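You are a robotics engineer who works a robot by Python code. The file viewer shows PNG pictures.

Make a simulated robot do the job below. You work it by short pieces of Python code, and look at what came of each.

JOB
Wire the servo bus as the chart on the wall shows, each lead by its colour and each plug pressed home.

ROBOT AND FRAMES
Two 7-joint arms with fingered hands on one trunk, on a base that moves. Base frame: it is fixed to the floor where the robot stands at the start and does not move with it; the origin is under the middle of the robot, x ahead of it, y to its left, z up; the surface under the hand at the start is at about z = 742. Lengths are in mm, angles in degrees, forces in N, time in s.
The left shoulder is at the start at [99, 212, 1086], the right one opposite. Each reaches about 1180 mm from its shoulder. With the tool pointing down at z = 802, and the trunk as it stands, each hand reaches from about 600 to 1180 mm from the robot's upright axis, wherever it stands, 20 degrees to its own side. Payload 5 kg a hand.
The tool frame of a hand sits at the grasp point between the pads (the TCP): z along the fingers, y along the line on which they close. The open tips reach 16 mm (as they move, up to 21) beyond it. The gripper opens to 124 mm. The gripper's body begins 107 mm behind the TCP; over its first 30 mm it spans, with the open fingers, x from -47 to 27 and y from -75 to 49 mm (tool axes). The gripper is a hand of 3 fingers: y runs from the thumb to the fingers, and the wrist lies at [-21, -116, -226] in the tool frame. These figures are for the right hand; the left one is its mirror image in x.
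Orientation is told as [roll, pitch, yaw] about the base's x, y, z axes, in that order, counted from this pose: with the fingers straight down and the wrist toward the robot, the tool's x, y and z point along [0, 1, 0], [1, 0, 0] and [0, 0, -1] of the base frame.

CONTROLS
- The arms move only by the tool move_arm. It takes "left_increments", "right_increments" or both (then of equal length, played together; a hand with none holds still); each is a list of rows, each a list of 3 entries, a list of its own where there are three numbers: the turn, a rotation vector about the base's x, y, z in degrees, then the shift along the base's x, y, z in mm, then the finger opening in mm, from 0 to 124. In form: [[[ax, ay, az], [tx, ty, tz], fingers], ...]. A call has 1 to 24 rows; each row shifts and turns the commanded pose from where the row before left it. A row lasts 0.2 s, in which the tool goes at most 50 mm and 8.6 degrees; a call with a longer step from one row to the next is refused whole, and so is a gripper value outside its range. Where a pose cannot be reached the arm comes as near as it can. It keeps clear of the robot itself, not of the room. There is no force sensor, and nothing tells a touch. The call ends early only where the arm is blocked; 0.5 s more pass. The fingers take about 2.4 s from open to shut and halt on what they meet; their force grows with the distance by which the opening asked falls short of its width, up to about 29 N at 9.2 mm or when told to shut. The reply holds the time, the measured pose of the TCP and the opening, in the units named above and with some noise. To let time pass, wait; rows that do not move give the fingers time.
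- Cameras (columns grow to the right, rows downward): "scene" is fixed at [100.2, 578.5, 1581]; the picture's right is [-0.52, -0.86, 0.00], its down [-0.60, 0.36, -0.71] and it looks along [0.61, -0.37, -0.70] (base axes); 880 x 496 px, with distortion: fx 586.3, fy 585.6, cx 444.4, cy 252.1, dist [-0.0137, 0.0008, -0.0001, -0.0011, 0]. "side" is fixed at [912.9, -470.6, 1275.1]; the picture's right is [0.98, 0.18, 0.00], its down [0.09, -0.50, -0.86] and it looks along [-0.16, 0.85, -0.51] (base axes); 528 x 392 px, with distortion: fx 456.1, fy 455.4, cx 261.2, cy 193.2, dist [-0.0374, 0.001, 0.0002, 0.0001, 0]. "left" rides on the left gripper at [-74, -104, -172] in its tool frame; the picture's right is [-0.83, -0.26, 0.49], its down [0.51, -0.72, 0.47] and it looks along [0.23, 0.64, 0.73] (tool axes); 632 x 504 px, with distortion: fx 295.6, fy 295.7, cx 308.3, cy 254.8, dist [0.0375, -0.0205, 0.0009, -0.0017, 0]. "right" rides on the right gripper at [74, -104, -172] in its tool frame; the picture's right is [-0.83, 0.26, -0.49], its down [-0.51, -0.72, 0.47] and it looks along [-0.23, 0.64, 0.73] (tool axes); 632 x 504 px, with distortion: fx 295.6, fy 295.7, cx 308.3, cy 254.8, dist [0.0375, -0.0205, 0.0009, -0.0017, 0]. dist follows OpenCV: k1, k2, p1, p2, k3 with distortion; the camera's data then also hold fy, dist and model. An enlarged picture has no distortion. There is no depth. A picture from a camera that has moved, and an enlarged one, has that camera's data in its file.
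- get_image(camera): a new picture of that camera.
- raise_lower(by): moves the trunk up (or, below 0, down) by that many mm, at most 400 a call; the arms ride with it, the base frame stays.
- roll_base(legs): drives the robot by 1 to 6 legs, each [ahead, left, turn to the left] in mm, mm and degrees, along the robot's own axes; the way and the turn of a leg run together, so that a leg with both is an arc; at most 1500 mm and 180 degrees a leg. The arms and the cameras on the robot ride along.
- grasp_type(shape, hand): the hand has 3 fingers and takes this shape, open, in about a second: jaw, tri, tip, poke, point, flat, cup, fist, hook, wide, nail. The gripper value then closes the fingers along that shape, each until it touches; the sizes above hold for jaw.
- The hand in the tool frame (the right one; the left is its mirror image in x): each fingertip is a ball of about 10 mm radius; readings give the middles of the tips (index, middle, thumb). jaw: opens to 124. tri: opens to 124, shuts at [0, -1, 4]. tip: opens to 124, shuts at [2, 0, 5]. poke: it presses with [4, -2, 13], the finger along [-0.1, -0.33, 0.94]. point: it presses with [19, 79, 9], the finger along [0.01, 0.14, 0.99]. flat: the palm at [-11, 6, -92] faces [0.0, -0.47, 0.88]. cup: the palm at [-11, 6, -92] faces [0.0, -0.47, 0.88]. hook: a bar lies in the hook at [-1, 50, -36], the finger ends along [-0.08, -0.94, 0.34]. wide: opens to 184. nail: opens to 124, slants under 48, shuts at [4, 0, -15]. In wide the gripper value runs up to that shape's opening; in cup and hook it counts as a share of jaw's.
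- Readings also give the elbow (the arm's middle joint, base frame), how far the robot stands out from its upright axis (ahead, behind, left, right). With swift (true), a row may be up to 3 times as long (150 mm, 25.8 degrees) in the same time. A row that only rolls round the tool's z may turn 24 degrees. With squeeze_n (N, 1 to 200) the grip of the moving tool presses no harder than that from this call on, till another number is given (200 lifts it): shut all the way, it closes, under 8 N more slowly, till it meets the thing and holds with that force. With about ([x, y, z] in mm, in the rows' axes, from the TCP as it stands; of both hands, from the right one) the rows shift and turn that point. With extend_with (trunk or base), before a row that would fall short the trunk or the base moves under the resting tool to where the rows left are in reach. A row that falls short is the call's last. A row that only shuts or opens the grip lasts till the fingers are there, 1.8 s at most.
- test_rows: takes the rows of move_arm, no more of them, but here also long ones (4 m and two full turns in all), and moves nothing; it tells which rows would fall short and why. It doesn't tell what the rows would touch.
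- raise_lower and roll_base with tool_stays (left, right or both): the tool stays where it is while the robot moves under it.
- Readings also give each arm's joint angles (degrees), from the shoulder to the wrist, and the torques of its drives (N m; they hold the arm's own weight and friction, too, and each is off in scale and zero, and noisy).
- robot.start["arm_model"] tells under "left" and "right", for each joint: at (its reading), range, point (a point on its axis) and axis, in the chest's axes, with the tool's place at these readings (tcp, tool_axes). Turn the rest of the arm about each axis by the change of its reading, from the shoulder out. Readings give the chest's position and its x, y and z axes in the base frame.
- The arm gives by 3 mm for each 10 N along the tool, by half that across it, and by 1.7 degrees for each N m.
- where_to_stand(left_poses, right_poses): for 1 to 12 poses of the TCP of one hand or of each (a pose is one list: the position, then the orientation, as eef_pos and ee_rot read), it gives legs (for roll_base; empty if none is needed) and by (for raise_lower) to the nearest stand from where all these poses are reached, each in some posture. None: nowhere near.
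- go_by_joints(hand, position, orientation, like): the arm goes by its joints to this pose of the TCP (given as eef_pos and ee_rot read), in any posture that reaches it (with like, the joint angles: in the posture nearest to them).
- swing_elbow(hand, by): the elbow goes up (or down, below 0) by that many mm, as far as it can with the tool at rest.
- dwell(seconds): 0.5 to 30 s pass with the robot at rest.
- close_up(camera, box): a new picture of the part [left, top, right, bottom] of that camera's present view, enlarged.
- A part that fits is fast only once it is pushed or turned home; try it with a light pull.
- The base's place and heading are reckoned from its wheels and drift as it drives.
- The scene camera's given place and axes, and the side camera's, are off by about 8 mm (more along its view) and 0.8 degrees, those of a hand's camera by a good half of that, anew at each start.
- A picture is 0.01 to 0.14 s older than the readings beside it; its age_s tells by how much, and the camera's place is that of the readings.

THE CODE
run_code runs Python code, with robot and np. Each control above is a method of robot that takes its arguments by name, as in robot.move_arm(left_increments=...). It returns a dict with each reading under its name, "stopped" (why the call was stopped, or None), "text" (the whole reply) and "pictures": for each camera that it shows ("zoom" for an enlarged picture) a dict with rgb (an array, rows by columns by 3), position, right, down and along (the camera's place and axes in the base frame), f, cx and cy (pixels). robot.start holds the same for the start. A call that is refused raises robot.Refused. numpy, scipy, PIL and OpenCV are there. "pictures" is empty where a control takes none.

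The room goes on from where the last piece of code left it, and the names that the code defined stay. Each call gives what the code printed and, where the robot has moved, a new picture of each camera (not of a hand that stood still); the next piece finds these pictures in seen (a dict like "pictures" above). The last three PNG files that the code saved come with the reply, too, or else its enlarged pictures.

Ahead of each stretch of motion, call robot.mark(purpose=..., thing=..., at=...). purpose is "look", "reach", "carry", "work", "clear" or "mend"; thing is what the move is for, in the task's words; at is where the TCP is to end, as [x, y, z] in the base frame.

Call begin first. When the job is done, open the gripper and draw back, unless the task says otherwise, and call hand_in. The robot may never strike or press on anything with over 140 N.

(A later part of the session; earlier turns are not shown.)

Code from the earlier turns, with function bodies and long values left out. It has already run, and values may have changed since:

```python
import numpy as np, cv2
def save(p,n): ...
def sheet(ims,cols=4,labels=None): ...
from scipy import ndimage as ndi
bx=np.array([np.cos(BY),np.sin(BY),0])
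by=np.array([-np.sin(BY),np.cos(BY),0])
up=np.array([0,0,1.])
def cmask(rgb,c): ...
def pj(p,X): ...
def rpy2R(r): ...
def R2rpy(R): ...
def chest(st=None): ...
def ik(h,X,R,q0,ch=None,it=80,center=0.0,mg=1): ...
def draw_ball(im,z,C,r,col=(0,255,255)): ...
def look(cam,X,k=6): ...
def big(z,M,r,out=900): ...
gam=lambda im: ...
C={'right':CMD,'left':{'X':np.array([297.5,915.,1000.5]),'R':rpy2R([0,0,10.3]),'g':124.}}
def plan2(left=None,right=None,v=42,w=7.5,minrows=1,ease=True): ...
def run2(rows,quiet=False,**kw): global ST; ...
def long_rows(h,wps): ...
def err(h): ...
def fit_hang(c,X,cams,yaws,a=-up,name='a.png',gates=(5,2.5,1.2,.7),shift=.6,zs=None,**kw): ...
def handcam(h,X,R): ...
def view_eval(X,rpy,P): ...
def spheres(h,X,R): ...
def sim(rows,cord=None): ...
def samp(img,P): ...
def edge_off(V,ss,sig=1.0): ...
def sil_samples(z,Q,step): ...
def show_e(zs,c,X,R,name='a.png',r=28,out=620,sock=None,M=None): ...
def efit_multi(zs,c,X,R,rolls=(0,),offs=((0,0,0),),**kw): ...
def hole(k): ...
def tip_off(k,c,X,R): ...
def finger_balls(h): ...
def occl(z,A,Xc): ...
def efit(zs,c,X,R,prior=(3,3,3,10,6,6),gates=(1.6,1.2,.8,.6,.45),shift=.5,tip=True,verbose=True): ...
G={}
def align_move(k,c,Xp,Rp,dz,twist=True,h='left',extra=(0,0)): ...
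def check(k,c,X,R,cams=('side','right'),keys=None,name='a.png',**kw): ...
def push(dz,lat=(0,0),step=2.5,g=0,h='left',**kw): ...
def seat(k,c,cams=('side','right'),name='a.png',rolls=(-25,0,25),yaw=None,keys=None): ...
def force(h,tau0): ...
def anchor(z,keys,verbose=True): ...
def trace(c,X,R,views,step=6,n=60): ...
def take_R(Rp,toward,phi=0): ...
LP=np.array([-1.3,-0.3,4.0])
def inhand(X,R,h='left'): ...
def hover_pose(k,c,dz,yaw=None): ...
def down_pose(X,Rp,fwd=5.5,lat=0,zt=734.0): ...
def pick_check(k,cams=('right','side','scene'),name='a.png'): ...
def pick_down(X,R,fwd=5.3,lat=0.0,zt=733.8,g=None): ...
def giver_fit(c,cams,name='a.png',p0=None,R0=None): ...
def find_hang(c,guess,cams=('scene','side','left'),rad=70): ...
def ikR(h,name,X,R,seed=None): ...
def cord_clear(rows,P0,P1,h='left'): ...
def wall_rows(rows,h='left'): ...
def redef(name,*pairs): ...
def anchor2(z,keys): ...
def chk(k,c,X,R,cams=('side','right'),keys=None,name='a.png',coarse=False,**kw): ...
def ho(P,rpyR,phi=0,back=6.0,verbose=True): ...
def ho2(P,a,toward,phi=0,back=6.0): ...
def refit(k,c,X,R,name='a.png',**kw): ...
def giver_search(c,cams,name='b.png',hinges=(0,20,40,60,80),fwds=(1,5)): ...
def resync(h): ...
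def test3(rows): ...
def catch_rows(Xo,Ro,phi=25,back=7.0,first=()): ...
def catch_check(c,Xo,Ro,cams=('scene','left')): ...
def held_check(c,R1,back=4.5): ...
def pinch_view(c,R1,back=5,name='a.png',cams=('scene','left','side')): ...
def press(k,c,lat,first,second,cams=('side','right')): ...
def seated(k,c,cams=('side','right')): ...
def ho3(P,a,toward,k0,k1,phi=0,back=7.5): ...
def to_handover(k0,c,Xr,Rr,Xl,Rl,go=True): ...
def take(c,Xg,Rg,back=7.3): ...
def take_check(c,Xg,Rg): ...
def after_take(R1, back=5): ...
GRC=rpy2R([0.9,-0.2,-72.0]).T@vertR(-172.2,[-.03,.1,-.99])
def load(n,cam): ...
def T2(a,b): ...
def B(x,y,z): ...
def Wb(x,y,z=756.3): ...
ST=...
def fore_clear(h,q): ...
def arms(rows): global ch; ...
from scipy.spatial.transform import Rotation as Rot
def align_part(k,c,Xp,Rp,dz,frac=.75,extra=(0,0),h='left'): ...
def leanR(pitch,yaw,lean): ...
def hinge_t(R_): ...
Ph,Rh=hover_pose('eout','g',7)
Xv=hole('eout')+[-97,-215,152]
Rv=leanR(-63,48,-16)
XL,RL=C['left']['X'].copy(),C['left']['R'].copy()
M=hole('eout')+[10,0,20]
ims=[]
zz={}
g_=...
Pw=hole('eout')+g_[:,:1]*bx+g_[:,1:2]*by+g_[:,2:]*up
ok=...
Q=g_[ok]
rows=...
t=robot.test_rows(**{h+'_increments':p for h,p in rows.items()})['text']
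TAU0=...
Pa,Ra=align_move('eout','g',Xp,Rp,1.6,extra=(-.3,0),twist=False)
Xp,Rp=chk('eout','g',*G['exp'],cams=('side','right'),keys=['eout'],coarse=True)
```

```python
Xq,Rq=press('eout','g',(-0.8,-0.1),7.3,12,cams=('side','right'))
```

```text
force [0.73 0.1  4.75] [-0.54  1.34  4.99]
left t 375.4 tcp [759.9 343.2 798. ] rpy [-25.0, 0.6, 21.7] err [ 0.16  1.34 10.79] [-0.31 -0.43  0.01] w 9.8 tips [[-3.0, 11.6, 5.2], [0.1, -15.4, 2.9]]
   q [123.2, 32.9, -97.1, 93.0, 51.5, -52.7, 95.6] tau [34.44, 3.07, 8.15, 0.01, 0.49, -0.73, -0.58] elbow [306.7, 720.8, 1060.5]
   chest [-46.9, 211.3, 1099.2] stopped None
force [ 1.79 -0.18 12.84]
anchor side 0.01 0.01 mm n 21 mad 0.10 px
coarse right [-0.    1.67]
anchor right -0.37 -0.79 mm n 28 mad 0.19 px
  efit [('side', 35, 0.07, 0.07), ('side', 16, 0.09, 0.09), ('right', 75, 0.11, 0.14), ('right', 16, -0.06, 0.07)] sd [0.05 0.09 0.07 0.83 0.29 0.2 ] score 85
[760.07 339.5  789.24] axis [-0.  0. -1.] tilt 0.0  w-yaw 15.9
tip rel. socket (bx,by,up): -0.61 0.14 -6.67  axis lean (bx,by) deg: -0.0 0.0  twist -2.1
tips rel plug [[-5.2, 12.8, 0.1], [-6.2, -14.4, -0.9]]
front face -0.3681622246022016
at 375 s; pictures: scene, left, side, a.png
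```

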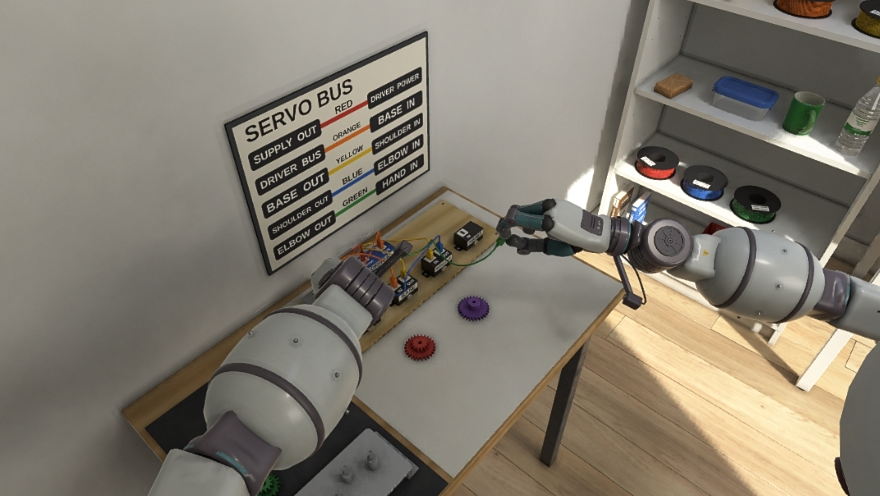

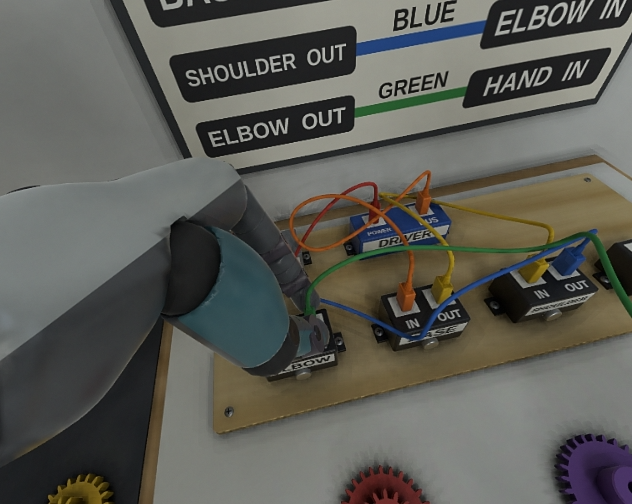

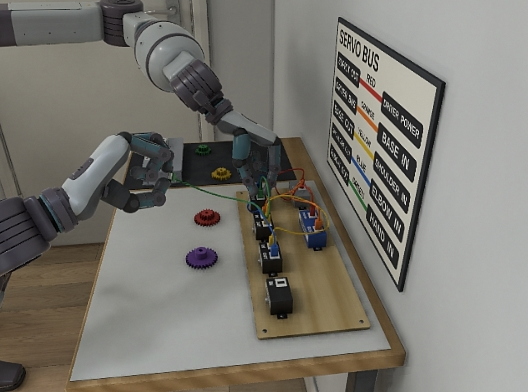

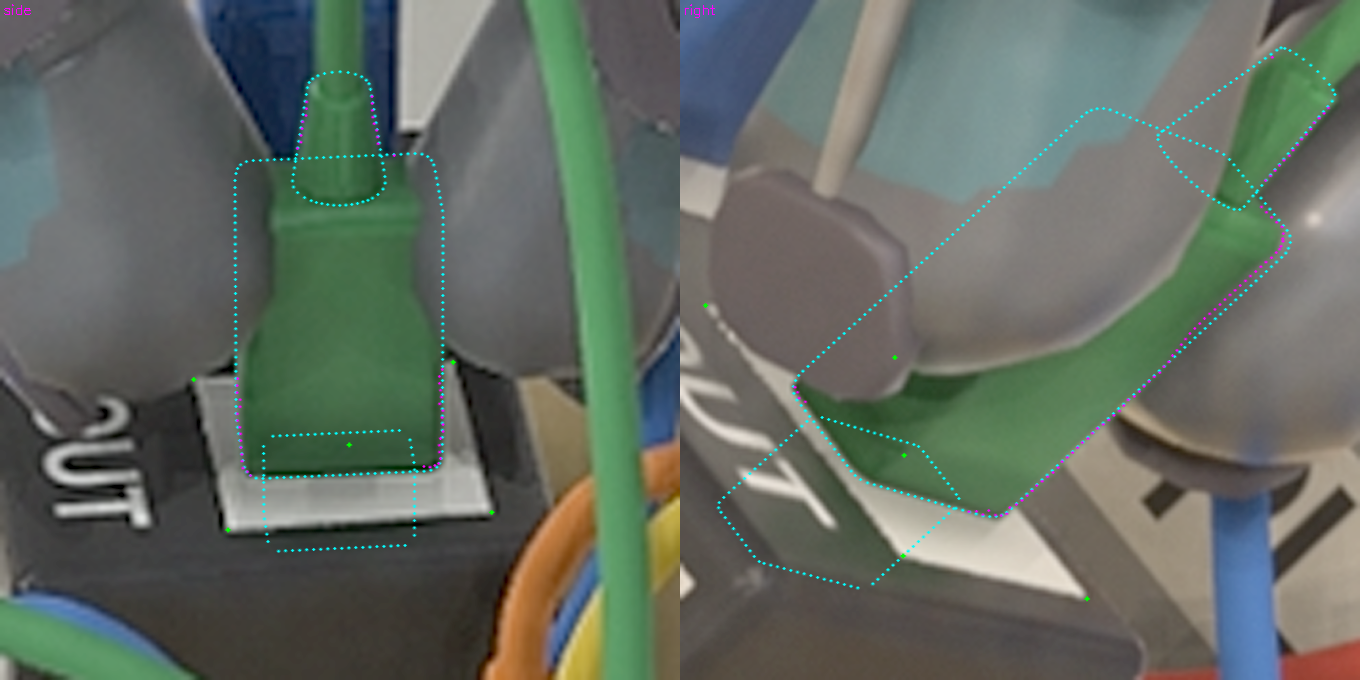

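```python
robot.mark(purpose='work',thing='light pull on green plug in ELBOW OUT',at=(C['left']['X']+[0,0,10.5]).round().tolist())
r=run2({'left':[[[0,0,0],[0,0,3.5],0]]*3})
print('force',force('left',TAU0),err('left'))
Xq,Rq=seated('eout','g',cams=('side','right'))
```

```text
left t 376.3 tcp [759.3 344.3 798.8] rpy [-24.7, 0.8, 21.8] err [-0.44  2.44  1.09] [-0.1  -0.14  0.11] w 9.4 tips [[-3.0, 11.6, 5.2], [0.1, -15.4, 2.9]]
   q [123.3, 32.8, -96.9, 93.1, 51.9, -53.3, 95.2] tau [44.02, 1.77, 16.71, 0.3, -0.5, 0.53, -0.22] elbow [307.5, 721.4, 1063.5]
   chest [-44.5, 209.5, 1097.6] stopped None
force [ 2.05 -0.21  0.01] [-0.44  2.44  1.09]
anchor side 0.02 0.01 mm n 22 mad 0.10 px
coarse right [1.33 2.  ]
anchor right 0.03 -0.31 mm n 33 mad 0.20 px
  efit [('side', 39, 0.06, 0.1), ('side', 16, 0.09, 0.09), ('right', 77, 0.04, 0.08), ('right', 19, -0.04, 0.04)] sd [0.05 0.09 0.08 0.54 0.23 0.2 ] score 95
[760.07 339.53 789.29] axis [ 0.   -0.01 -1.  ] tilt 0.9  w-yaw 17.2
tip rel. socket (bx,by,up): -0.60 -0.08 -6.62  axis lean (bx,by) deg: -0.0 -0.9  twist -0.8
tips rel plug [[-5.9, 12.6, -0.7], [-7.1, -14.6, -2.3]]
front face -0.3239135721053117
at 376 s; pictures: scene, side, a.png
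```

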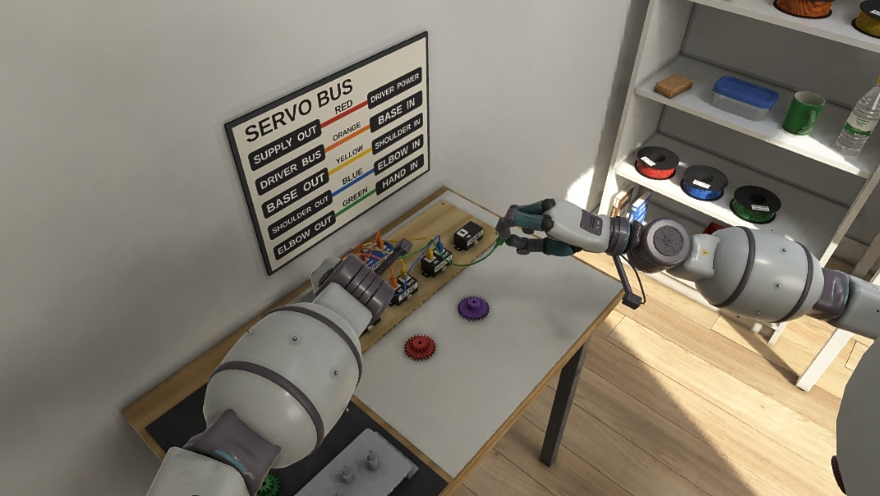

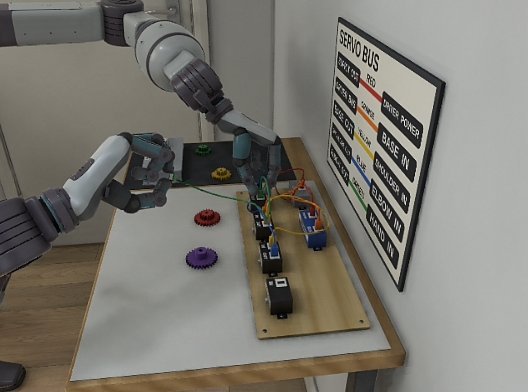

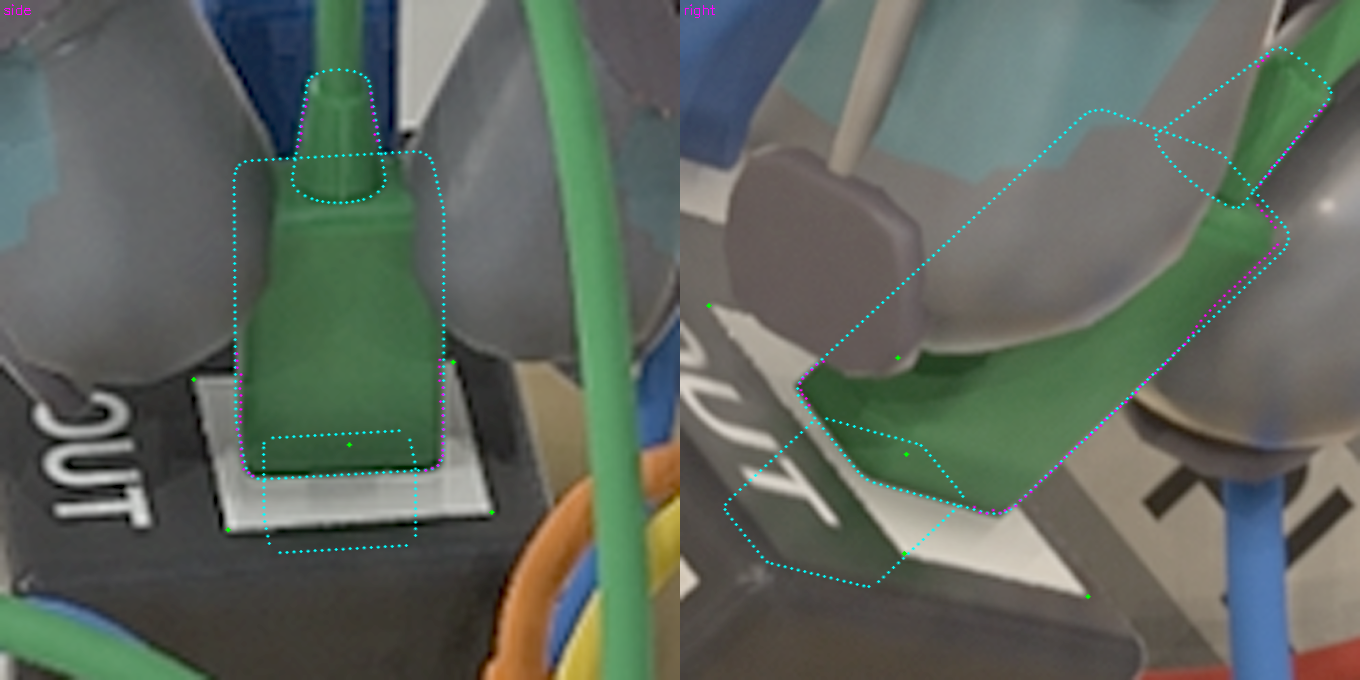

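```python
r=run2({'left':[[[0,0,0],[0,0,1.7],0]]})
print('force',force('left',TAU0),err('left'))
Xq,Rq=seated('eout','g',cams=('side','right'))
Xg,Rg=giver_search('g',('right','scene','side'),name='b.png',hinges=(20,40,60))
```

```text
left t 377.3 tcp [759.9 343.8 798.8] rpy [-24.6, 0.9, 21.8] err [ 0.16  1.94 -0.61] [-0.05 -0.01  0.1 ] w 9.0 tips [[-3.0, 11.6, 5.2], [0.6, -14.7, 2.9]]
   q [123.4, 32.8, -96.8, 93.1, 52.1, -53.5, 95.1] tau [48.69, 2.58, 20.52, -0.92, -1.05, 1.31, 0.06] elbow [310.2, 721.2, 1063.1]
   chest [-44.0, 209.7, 1097.6] stopped None
force [-0.67 -0.15 -5.07] [ 0.16  1.94 -0.61]
anchor side 0.02 0.01 mm n 23 mad 0.09 px
coarse right [ 0.33 -0.33]
anchor right 0.41 0.35 mm n 33 mad 0.13 px
  efit [('side', 38, 0.11, 0.12), ('side', 16, 0.13, 0.13), ('right', 78, 0.04, 0.09), ('right', 16, -0.01, 0.05)] sd [0.05 0.09 0.07 0.53 0.23 0.21] score 94
[760.13 339.44 789.42] axis [ 0.   -0.01 -1.  ] tilt 0.6  w-yaw 16.5
tip rel. socket (bx,by,up): -0.59 -0.09 -6.49  axis lean (bx,by) deg: -0.1 -0.5  twist -1.5
tips rel plug [[-5.7, 12.9, -0.4], [-6.7, -13.6, -2.2]]
front face -0.19033343041132866
  efit [('right', 55, 0.07, 0.1), ('right', 25, -0.01, 0.12), ('right', 23, 0.06, 0.06), ('scene', 61, 0.0, 0.04), ('scene', 26, 0.05, 0.05), ('side', 33, 0.05, 0.08)] sd [0.08 0.08 0.07 0.57 0.25 0.16] score 170
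[658.48 126.89 930.43] axis [ 0.17 -0.81  0.56] tilt 123.9  w-yaw 88.3
in tool [ 4.31 -0.4  -1.74] [[-0.8, 0.09, -0.6], [0.13, 0.99, -0.02], [0.59, -0.09, -0.8]] balls [[7.0, 13.9, 10.4], [8.8, -14.8, 12.7]]
at 377 s; pictures: scene, side, a.png, b.png
```

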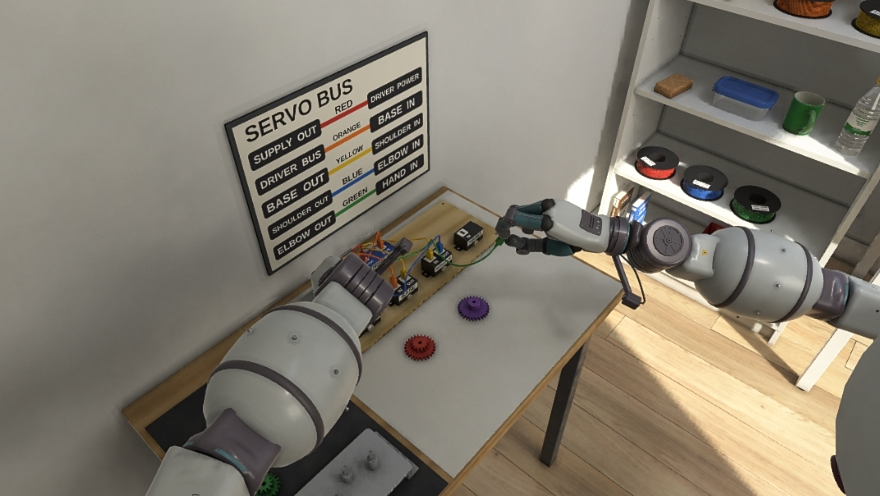

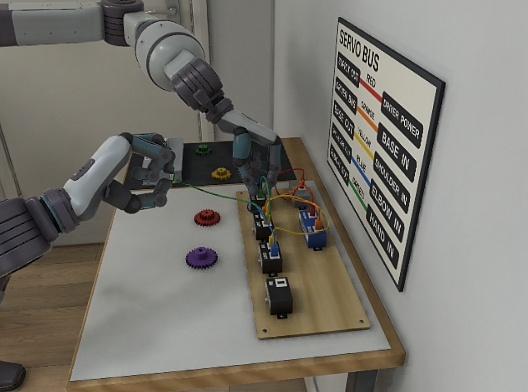

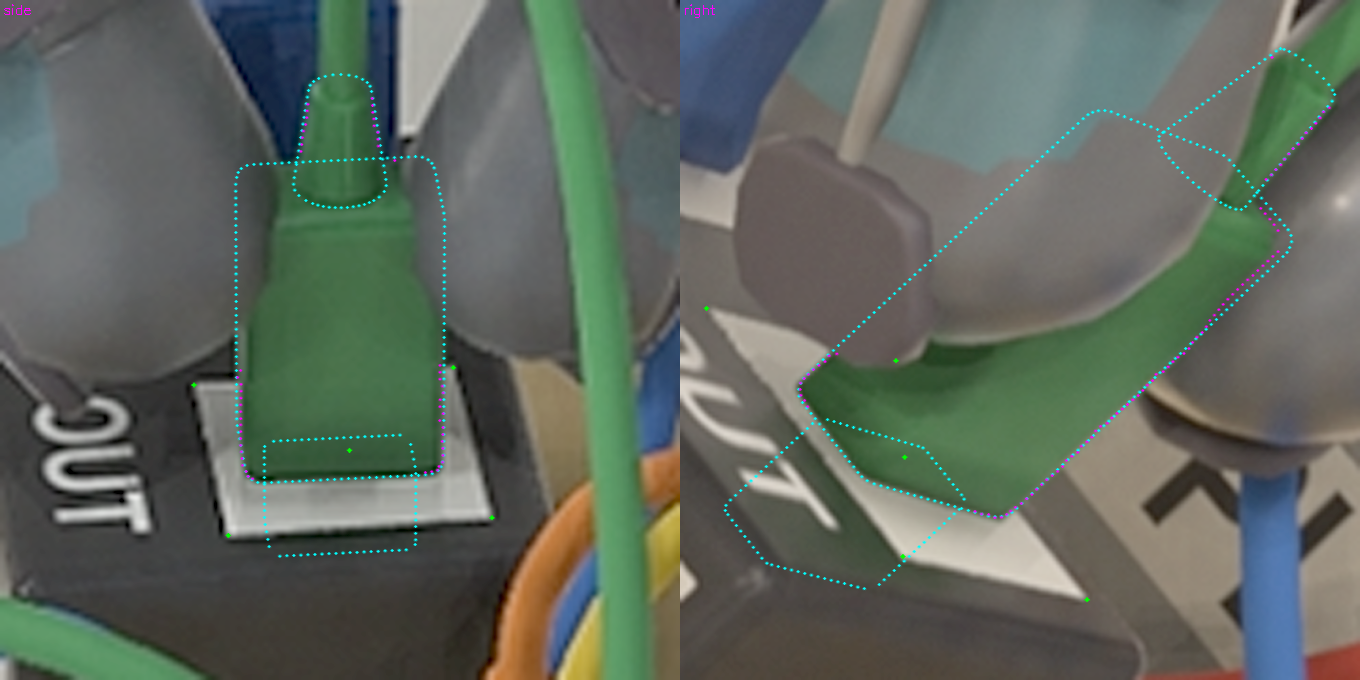

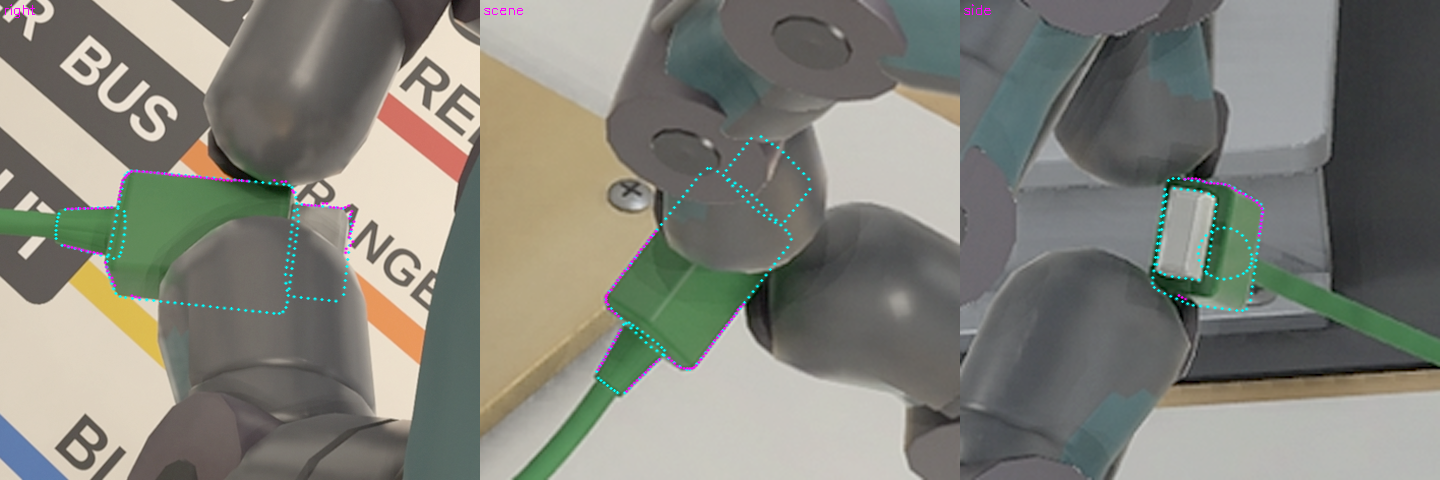

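```python
print(GRC.round(2),LP, G['pt'])
ch=chest(); q0=np.array([122.7,26.5,-89.3,68.6,107.5,-60.1,-32.5])
for yaw in (-72,-58,-45):
    for lean in (0,10,18,26):
        R_=Rot.from_rotvec(np.radians(lean)*by).as_matrix().T@rpy2R([0,0,yaw])
        X_=hole('hin')+[0,0,18]
        print(yaw,lean,R2rpy(R_).round(),end=' '); q=ikR('left','',X_,R_,q0)
print({k:v for k,v in ST.items() if 'chest' in k or 'out' in k})
```

```text
[[-0.01 -0.98  0.18]
 [-0.11 -0.18 -0.98]
 [ 0.99 -0.03 -0.1 ]] [-1.3 -0.3  4. ] [ 1.47 -1.61 10.1 ]
-72 0 [  0.   0. -72.] left  err 0.8 margin 4 [119. -18. -64.  13.  92. -68. -58.] elbow [ 402.  320. 1045.] wrist [ 828.  198. 1023.]
-72 10 [ 10.  -0. -72.] left  err 0.0 margin 15 [115.  -7. -72.  40.  85. -59. -45.] elbow [ 408.  408. 1008.] wrist [ 791.  186. 1023.]
-72 18 [ 18.  -0. -72.] left  err 0.0 margin 19 [114.  -3. -75.  50.  78. -54. -39.] elbow [406. 440. 998.] wrist [ 762.  176. 1019.]
-72 26 [ 26.  -0. -72.] left  err 0.0 margin 22 [114.  -1. -77.  58.  68. -50. -33.] elbow [403. 462. 990.] wrist [ 733.  167. 1010.]
-58 0 [  0.   0. -58.] left  err 0.0 margin 14 [116.  -9. -72.  35.  86. -60. -30.] elbow [ 409.  396. 1014.] wrist [ 801.  191. 1023.]
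-58 10 [ 10.  -2. -58.] left  err 0.0 margin 19 [115.  -3. -75.  49.  76. -54. -22.] elbow [ 407.  440. 1001.] wrist [ 764.  179. 1018.]
-58 18 [ 17.  -4. -59.] left  err 0.0 margin 22 [114.  -1. -78.  57.  66. -50. -16.] elbow [404. 463. 992.] wrist [ 735.  170. 1010.]
-58 26 [ 25.  -6. -59.] left  err 0.0 margin 24 [113.   1. -79.  64.  55. -47. -10.] elbow [400. 479. 981.] wrist [708. 161. 997.]
-45 0 [  0.   0. -45.] left  err 0.0 margin 17 [116.  -5. -76.  44.  77. -56.  -8.] elbow [ 409.  423. 1010.] wrist [ 778.  178. 1023.]
-45 10 [  9.  -5. -45.] left  err 0.0 margin 21 [115.  -2. -78.  55.  65. -52.   0.] elbow [405. 456. 999.] wrist [ 741.  167. 1014.]
-45 18 [ 16.  -8. -46.] left  err 0.0 margin 23 [114.   1. -79.  62.  53. -49.   6.] elbow [402. 472. 988.] wrist [ 713.  157. 1002.]
-45 26 [ 23. -11. -47.] left  err 0.0 margin 25 [112.   2. -80.  67.  41. -48.  12.] elbow [397. 484. 974.] wrist [687. 149. 985.]
{"left joints allow a turn about the tool's z of": [40.0, -120.0], 'stands out': [945.0, 297.0, 524.0, 717.0], 'chest position': [-44.0, 209.7, 1097.6], 'chest axes': [[0.7946, 0.141, -0.5905], [-0.1747, 0.9846, 0.0], [0.5814, 0.1031, 0.807]]}
at 377 s; pictures: none, as the robot has not moved
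```

```python
ch=chest()
def ho_eval(P,a,n,phi=-10):
    Xr,Rr,Xl,Rl,Rp=ho3(P,a,n,'eout','hin',phi=phi,back=7.8)
    q,e=ik('right',Xr,Rr,np.array(ST['right_joint angles']),ch,center=0,it=60); print('   fore',int(fore_clear('right',q)),q.round(),'hinge_t %.2f'%hinge_t(Rr))
    return Xr,Rr,Xl,Rl,Rp
for P,a,n in [((715,160,1020),-by+.05*up,-bx),((700,160,1010),-by+.15*up,-bx+.2*up),((700,170,1000),-by+.2*up+.1*bx,-bx+.25*up)]:
    ho_eval(np.array(P,float),a,n)
```

```text
--- plug [ 715.  160. 1020.] right rpy [ 61.29 -84.1   -6.89] left rpy [-82.86   0.    17.98]
right  err 0.0 margin 37 [ 58.  30.  -8. 106. -38.  20.  94.] elbow [ 234. -196.  713.] wrist [594. -36. 914.]
left  err 0.0 margin 36 [ 84.  20. -44. 107.  32. -42. 104.] elbow [263. 622. 800.] wrist [ 532.  351. 1026.]
   apart 15 lowest 964 852 span 280 wall 200
   fore 43 [ 57.  25.  -3. 106. -52.  24. 104.] hinge_t -0.00
--- plug [ 700.  160. 1010.] right rpy [ 24.85 -73.25  27.92] left rpy [-88.69  11.06  16.3 ]
right  err 0.0 margin 31 [ 63.  49. -22. 113. -28.   5.  97.] elbow [ 241. -314.  811.] wrist [563. -45. 955.]
left  err 0.0 margin 35 [ 80.  18. -39. 109.  37. -45. 108.] elbow [247. 604. 770.] wrist [ 521.  355. 1014.]
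   apart 15 lowest 952 893 span 276 wall 213
   fore 115 [ 61.  47. -20. 113. -50.   6. 117.] hinge_t 0.19
--- plug [ 700.  170. 1000.] right rpy [ 19.03 -69.1   38.5 ] left rpy [-91.64  14.6   20.72]
right  err 0.0 margin 33 [ 69.  54. -30. 110. -26.   8.  99.] elbow [ 258. -332.  850.] wrist [580. -50. 965.]
left  err 0.0 margin 32 [ 74.  13. -34. 111.  30. -49. 111.] elbow [224. 562. 730.] wrist [505. 349. 999.]
   apart 15 lowest 938 903 span 262 wall 216
   fore 121 [ 66.  50. -24. 110. -49.  11. 119.] hinge_t 0.25
at 377 s; pictures: none, as the robot has not moved
```

```python
Xr,Rr,Xl,Rl,Rp_=ho_eval(np.array([705,160,1015.]),-by+.08*up,-bx+.13*up)
Xc0,Rc0=C['left']['X'].copy(),C['left']['R'].copy(); wait=Xl+70*by+[0,0,36]
pre={'left':[[[0,0,0],[0,0,-2],0],[[0,0,0],[0,0,0],20]]}
C['left']['X']=Xc0-[0,0,2]; C['left']['g']=20
rows=plan2(left=[(Xc0-20*Rc0[:,2]+[0,0,18]-3*bx,Rc0,20,2.3),(Xc0+[0,0,125]+25*by-30*bx,rpy2R([-42,0,22]),21),(wait,Rl,21)],
           right=[(C['right']['X']+[0,3,6],C['right']['R'],0,3),(Xr,Rr,0,9)],v=38,w=6.5)
sim(rows,cord=[hole('eout')+[0,0,27],('right',[15,-3,10])]); arms(rows); C['left']['X']=Xc0; C['left']['g']=0
test3(rows)
Rh_=Rot.from_rotvec(np.radians(-10)*by).as_matrix()@rpy2R([0,0,-60]); Xv2=hole('hin')+[-173,-92,90]; Rv2=rpy2R([0,-25,24])
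L=long_rows('left',[(wait,Rl,20),(Xl,Rl,20),(hole('hin')+[0,0,40],Rh_,0),(hole('hin')+[0,0,5],Rh_,0)]); Rw=long_rows('right',[(Xr,Rr,0),(Xr,Rr,0),(Xv2,Rv2,20),(Xv2,Rv2,20)])
test3({'left':L,'right':Rw})
```

```text
--- plug [ 705.  160. 1015.] right rpy [ 39.63 -77.27  14.04] left rpy [-84.61   7.36  17.39]
right  err 0.0 margin 33 [ 59.  42. -16. 110. -32.  10.  96.] elbow [ 235. -271.  764.] wrist [572. -41. 937.]
left  err 0.0 margin 35 [ 83.  19. -42. 109.  35. -46. 108.] elbow [259. 616. 790.] wrist [ 524.  353. 1028.]
   apart 15 lowest 967 875 span 278 wall 208
   fore 84 [ 58.  38. -12. 110. -51.  12. 113.] hinge_t 0.13
14 rows; hands apart [144, 147, 151, 174, 204, 201, 198, 191, 179, 161, 139, 114, 96, 86] 
 wall min 102 lowest 806 cord span [252, 252, 252, 253, 253, 253, 254, 254, 255, 257, 260, 264, 267, 269]
left forearm-table [201, 214, 231, 241, 254, 262, 263, 263, 258, 246, 227, 201, 178, 165] min margin 30 end [106.  41. -68. 113.  34. -31. 137.]
right forearm-table [144, 145, 147, 148, 142, 138, 130, 121, 113, 105, 98, 92, 87, 84] min margin 24 end [ 58.  38. -13. 110. -49.  12. 111.]
every row is in reach
left fingertips at the last pose, as now bent (base frame): [[693.0, 238.0, 1053.0], [655.0, 306.0, 1047.0], [666.0, 232.0, 1053.0]]
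right fingertips at the last pose, as now bent (base frame): [[699.0, 151.0, 1030.0], [679.0, 96.0, 1020.0], [694.0, 147.0, 1003.0]]
every row is in reach
left fingertips at the last pose, as now bent (base frame): [[849.0, 71.0, 780.0], [842.0, 87.0, 857.0], [838.0, 96.0, 782.0]]
right fingertips at the last pose, as now bent (base frame): [[674.0, -3.0, 888.0], [647.0, -36.0, 930.0], [651.0, -16.0, 878.0]]
at 377 s; pictures: scene, side
```

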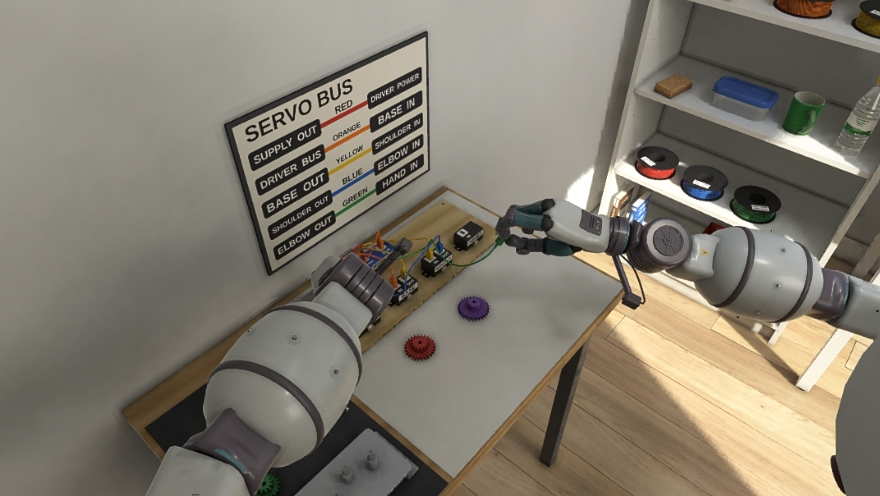

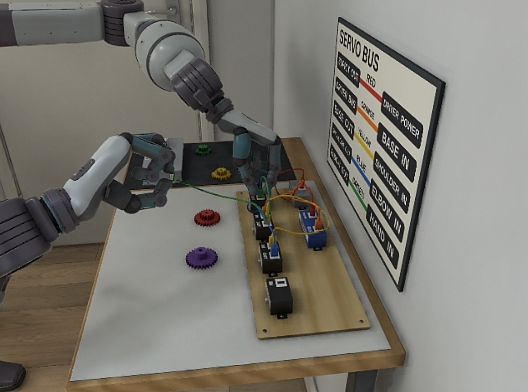

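```python
robot.mark(purpose='clear',thing='green plug in ELBOW OUT',at=(Xc0+[0,0,30]).round().tolist()); run2(pre,quiet=True)
robot.mark(purpose='carry',thing='second green plug to the left hand',at=Xr.round().tolist()); r=run2(rows)
Xg,Rg=giver_fit('g',('right','scene','left','side'),p0=G['gp'].copy(),R0=G['gR'].copy())
```

```text
left t 382.4 tcp [ 681.7  238.6 1052.3] rpy [-84.7, 7.4, 17.6] err [1.76 0.65 2.87] [-0.1   0.01  0.22] w 18.8 tips [[-2.3, 20.0, 4.5], [0.6, -20.7, 4.7]]
   q [105.7, 40.4, -67.3, 112.9, 34.1, -31.7, 136.7] tau [37.07, 5.68, 16.57, 3.86, -0.63, 1.42, -0.1] elbow [246.2, 765.6, 964.7]
right t 382.4 tcp [ 710.1  159.7 1014.5] rpy [39.6, -77.2, 13.8] err [0.61 0.86 0.01] [-0.02  0.06 -0.27] w 7.3 tips [[6.7, 13.1, -14.5], [2.9, -15.4, -16.9]]
   q [58.3, 38.3, -12.7, 110.3, -48.9, 11.8, 111.2] tau [21.11, 17.55, 15.78, 11.72, 0.61, -0.59, 0.35] elbow [232.1, -249.1, 749.9]
   chest [-44.6, 209.7, 1097.6] stopped None
  efit [('right', 58, 0.05, 0.06), ('right', 22, -0.05, 0.08), ('right', 24, 0.05, 0.05), ('scene', 83, 0.06, 0.06), ('scene', 11, 0.05, 0.05), ('left', 5, -0.04, 0.04), ('left', 3, 0.22, 0.22), ('side', 46, -0.06, 0.08)] sd [0.07 0.09 0.08 0.39 0.2  0.16] score 198
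[ 703.57  161.23 1015.79] axis [ 0.31 -0.95  0.08] tilt 94.6  w-yaw 44.2
in tool [ 6.24 -0.06 -2.77] [-0.8   0.1  -0.59] [0.11 0.99 0.01] balls [[  7.83  13.04   8.93]
 [  9.58 -15.72  10.34]]
at 383 s; pictures: scene, right, left, side, a.png
```

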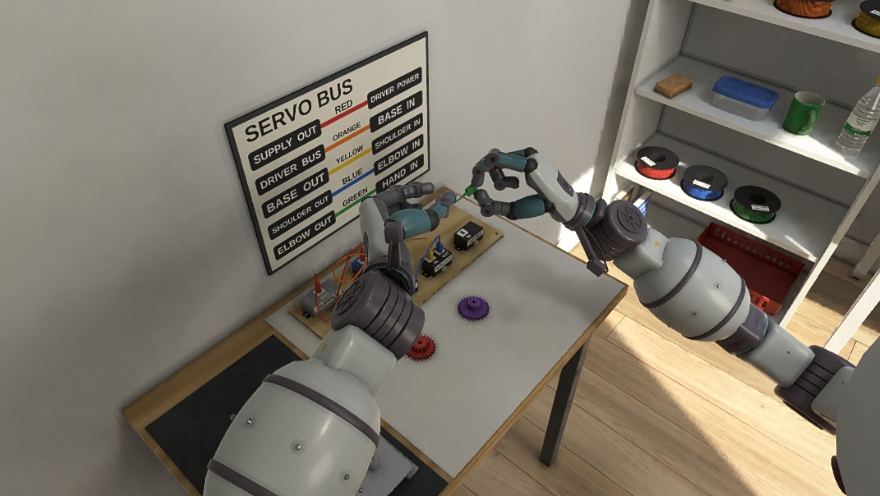

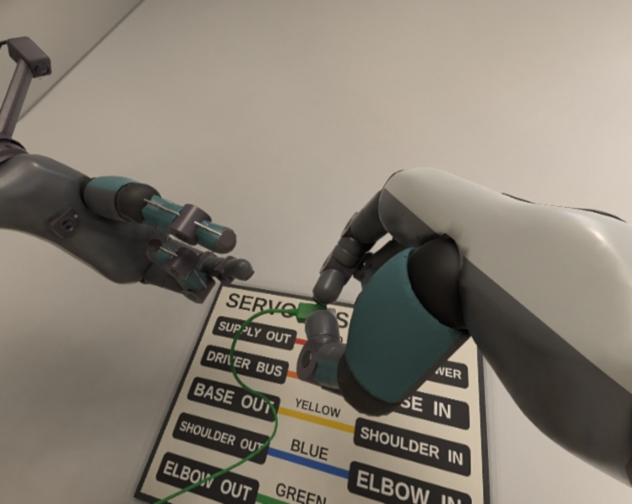

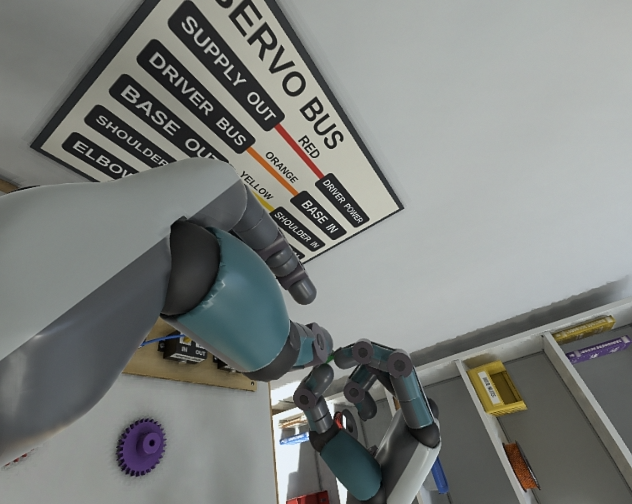

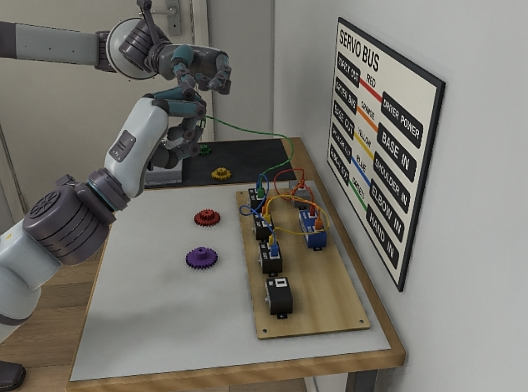

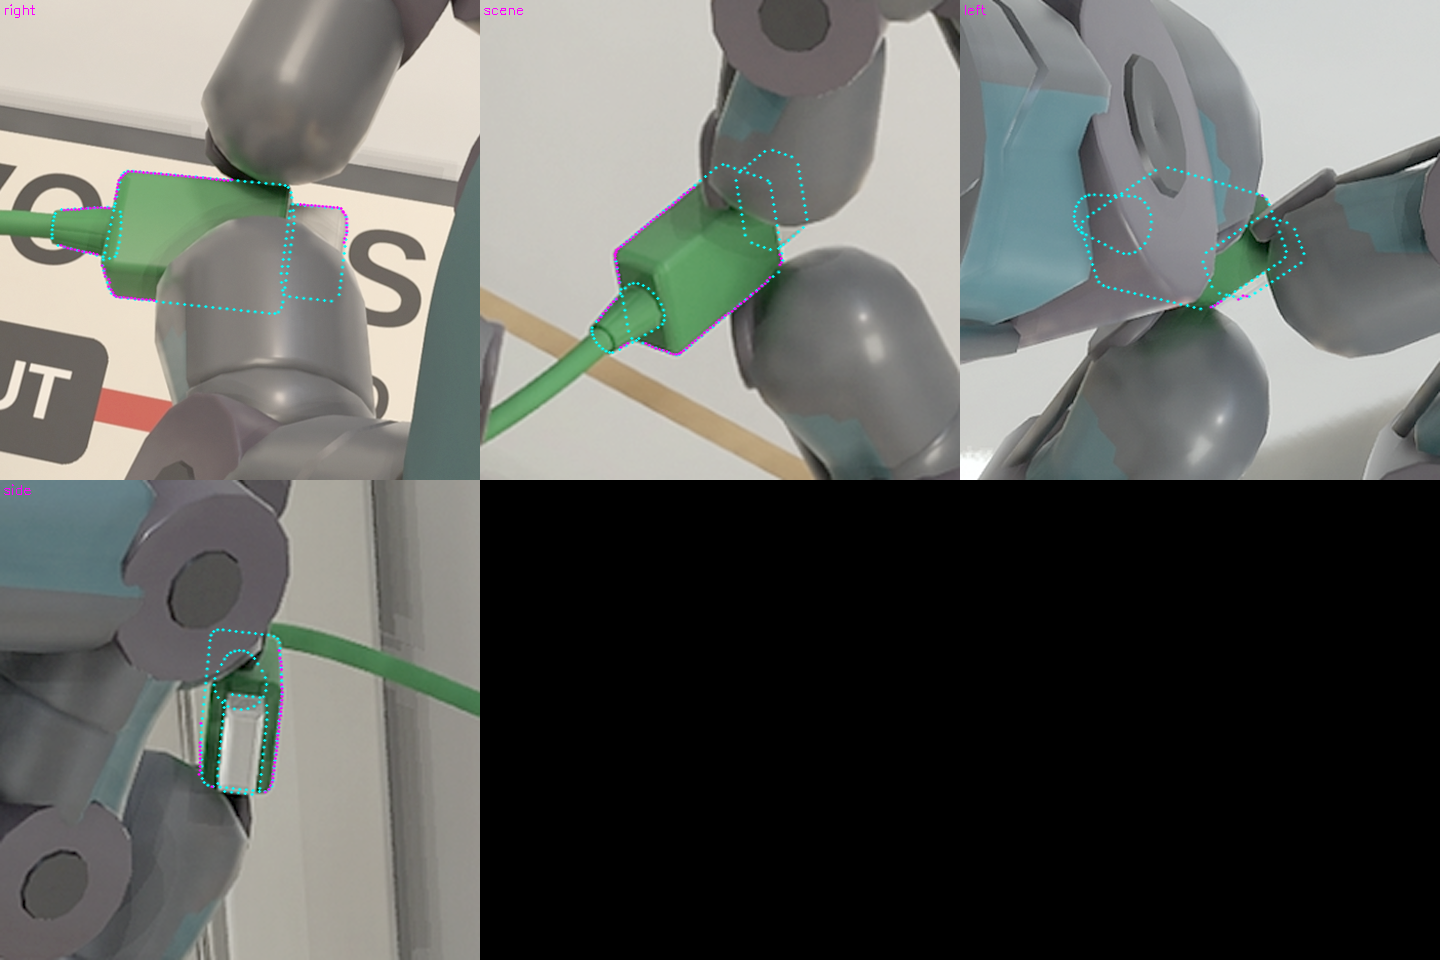

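```python
M=Xg-45*Rg[:,0]-30*Rg[:,2]; zz={}
for cam in ('side','right','scene'):
    z=look(cam,M,3 if cam!='right' else 1.6); zz[cam]=z
g_=np.stack(np.meshgrid(np.arange(-110,-16,1.2),np.arange(-110,20,1.2),np.arange(-130,20,1.2),indexing='ij'),-1).reshape(-1,3)
Pw=Xg+g_@Rg.T; ok=np.ones(len(Pw),bool)
for cam in ('side','right'):
    b=zz[cam]; m=ndi.binary_dilation(cmask(b['rgb'],'g'),iterations=1); idx=np.where(ok)[0]; uv=np.round(pj(b,Pw[idx])).astype(int); ins=(uv>=0).all(1)&(uv[:,0]<m.shape[1])&(uv[:,1]<m.shape[0]); v=np.zeros(len(idx),bool); v[ins]=m[uv[ins,1],uv[ins,0]]; ok[idx]=v
Q=g_[ok]; d=np.linalg.norm(Q,axis=1); cordp=[]
last=np.array([-16,0,0.])
for r_ in range(20,130,8):
    s_=Q[(d>=r_)&(d<r_+3)]; s_=s_[np.linalg.norm(s_-last,axis=1)<18]
    if len(s_): last=np.median(s_,0); cordp.append(last); print(r_,last.round(),len(s_),s_.std(0).round(1))
cordp=np.array(cordp)
for phi in (-10,0):
    Rl=take_R(Rg,bx,phi); Xl=Xg-7.8*Rg[:,0]-Rl@np.array([-.9,-.8,4.5])
    print(phi,'cord in left tool',((Xg+cordp@Rg.T-Xl)@Rl).round().astype(int).tolist())
print(ST['left_fingertips'])
```

```text
20 [-20.   3.  -6.] 69 [1.7 2.2 3.9]
28 [-28.   2.  -5.] 14 [1.  1.3 1.3]
36 [-37.  -1.  -5.] 10 [0.8 0.8 0.9]
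44 [-44.  -9.  -3.] 68 [0.8 3.3 3.4]
52 [-51.  -7. -12.] 40 [0.8 2.8 3.4]
60 [-57. -10. -20.] 26 [0.8 1.1 1.4]
68 [-62. -13. -27.] 29 [0.8 1.1 1.6]
76 [-67. -17. -36.] 24 [0.6 1.2 1.4]
84 [-69. -20. -46.] 28 [1.  1.  1.6]
92 [-70. -24. -56.] 29 [1.  1.1 1.6]
100 [-73. -26. -66.] 37 [1.5 0.8 1.9]
108 [-73. -28. -77.] 30 [1.5 0.9 1.7]
116 [-72. -30. -88.] 31 [1.5 0.8 1.7]
124 [-70. -30. -99.] 35 [1.9 0.8 1.7]
-10 cord in left tool [[-2, 6, -8], [1, 4, -16], [5, 4, -25], [14, 3, -30], [13, 11, -37], [18, 19, -42], [21, 26, -47], [26, 36, -51], [29, 45, -52], [33, 55, -53], [36, 66, -55], [38, 76, -55], [39, 87, -53], [39, 98, -52]]
0 cord in left tool [[-4, 6, -8], [-3, 4, -16], [0, 4, -25], [8, 3, -32], [6, 11, -39], [9, 19, -45], [12, 26, -50], [16, 36, -54], [19, 45, -57], [23, 55, -58], [25, 66, -60], [27, 76, -60], [29, 87, -59], [29, 98, -58]]
[[-2.3, 20.0, 4.5], [13.7, -4.3, -55.4], [0.6, -20.7, 4.7]]
at 383 s; pictures: 1411_zoom.png, 1412_zoom.png, 1413_zoom.png
```

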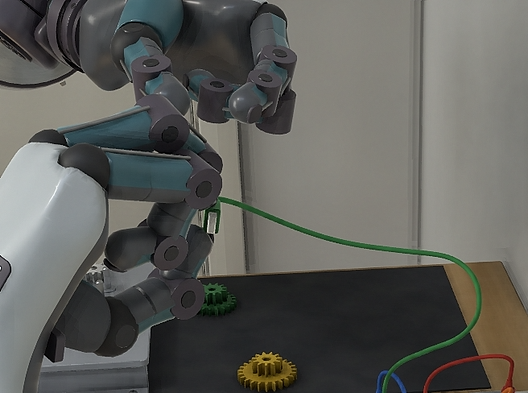

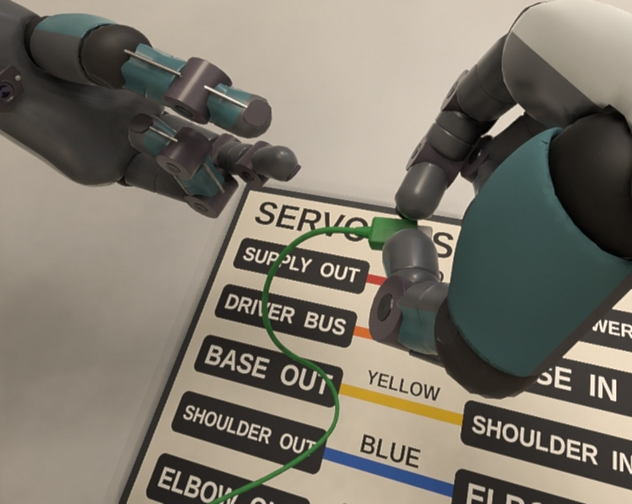

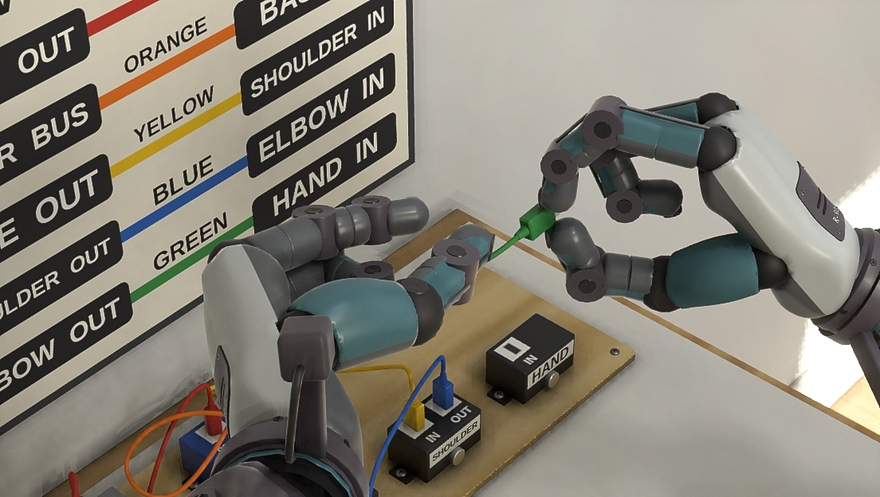

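```python
Rl=take_R(Rg,bx,-22); Xl=Xg-7.6*Rg[:,0]-Rl@np.array([-.9,-.8,4.5])-np.array([0.9,0.7,1.2])
print(R2rpy(Rl),((Xg+cordp@Rg.T-Xl)@Rl).round().astype(int).tolist()[:8])
rows=plan2(left=[(Xl-36*Rg[:,0]+[0,0,19],Rl,20),(Xl-14*Rg[:,0]+[0,0,5],Rl,19,1.5),(Xl,Rl,18,2.3)])
t=robot.test_rows(left_increments=rows['left'])['text']; print(t[:30])
if t.startswith('every row'):
    robot.mark(purpose='reach',thing='second green plug in the right hand',at=Xl.round().tolist())
    run2(rows); X1,R1=take_check('g',Xg,Rg)
```

```text
[-72.7    9.32  17.27] [[0, 6, -9], [4, 5, -16], [10, 5, -24], [20, 3, -27], [21, 12, -34], [26, 20, -38], [30, 27, -42], [36, 36, -45]]
every row is in reach
left fin
left t 384.6 tcp [ 698.4  174.  1014.7] rpy [-73.2, 9.5, 17.0] err [-1.4   1.66  0.38] [-0.52  0.02 -0.19] w 17.4 tips [[-2.0, 19.5, 5.5], [-0.6, -19.2, 4.7]]
   q [113.9, 33.3, -75.7, 107.7, 41.6, -38.5, 130.4] tau [39.91, 2.35, 17.94, 2.09, -0.62, 1.19, -0.27] elbow [298.2, 724.7, 1004.4]
   chest [-44.5, 211.0, 1097.7] stopped None
  efit [('scene', 38, 0.0, 0.04), ('scene', 8, -0.01, 0.04), ('left', 49, 0.01, 0.02), ('left', 10, 0.01, 0.02), ('right', 28, 0.01, 0.03)] sd [0.57 0.41 0.54 1.07 0.35 0.44] score 125
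[ 703.75  160.98 1015.49] axis [ 0.3  -0.95  0.08] tilt 94.5  w-yaw 41.3
tips rel plug [[-8.2, 0.2, -18.3], [-9.5, -1.3, 20.3]] [array([-0., -0., -0.]), array([0.69, 0.64, 0.43]), array([-0.34,  0.85, -0.34])] [[ 0.3  -0.95  0.08]
 [ 0.15  0.13  0.98]
 [-0.94 -0.29  0.18]]
at 385 s; pictures: scene, left, side, b.png
```

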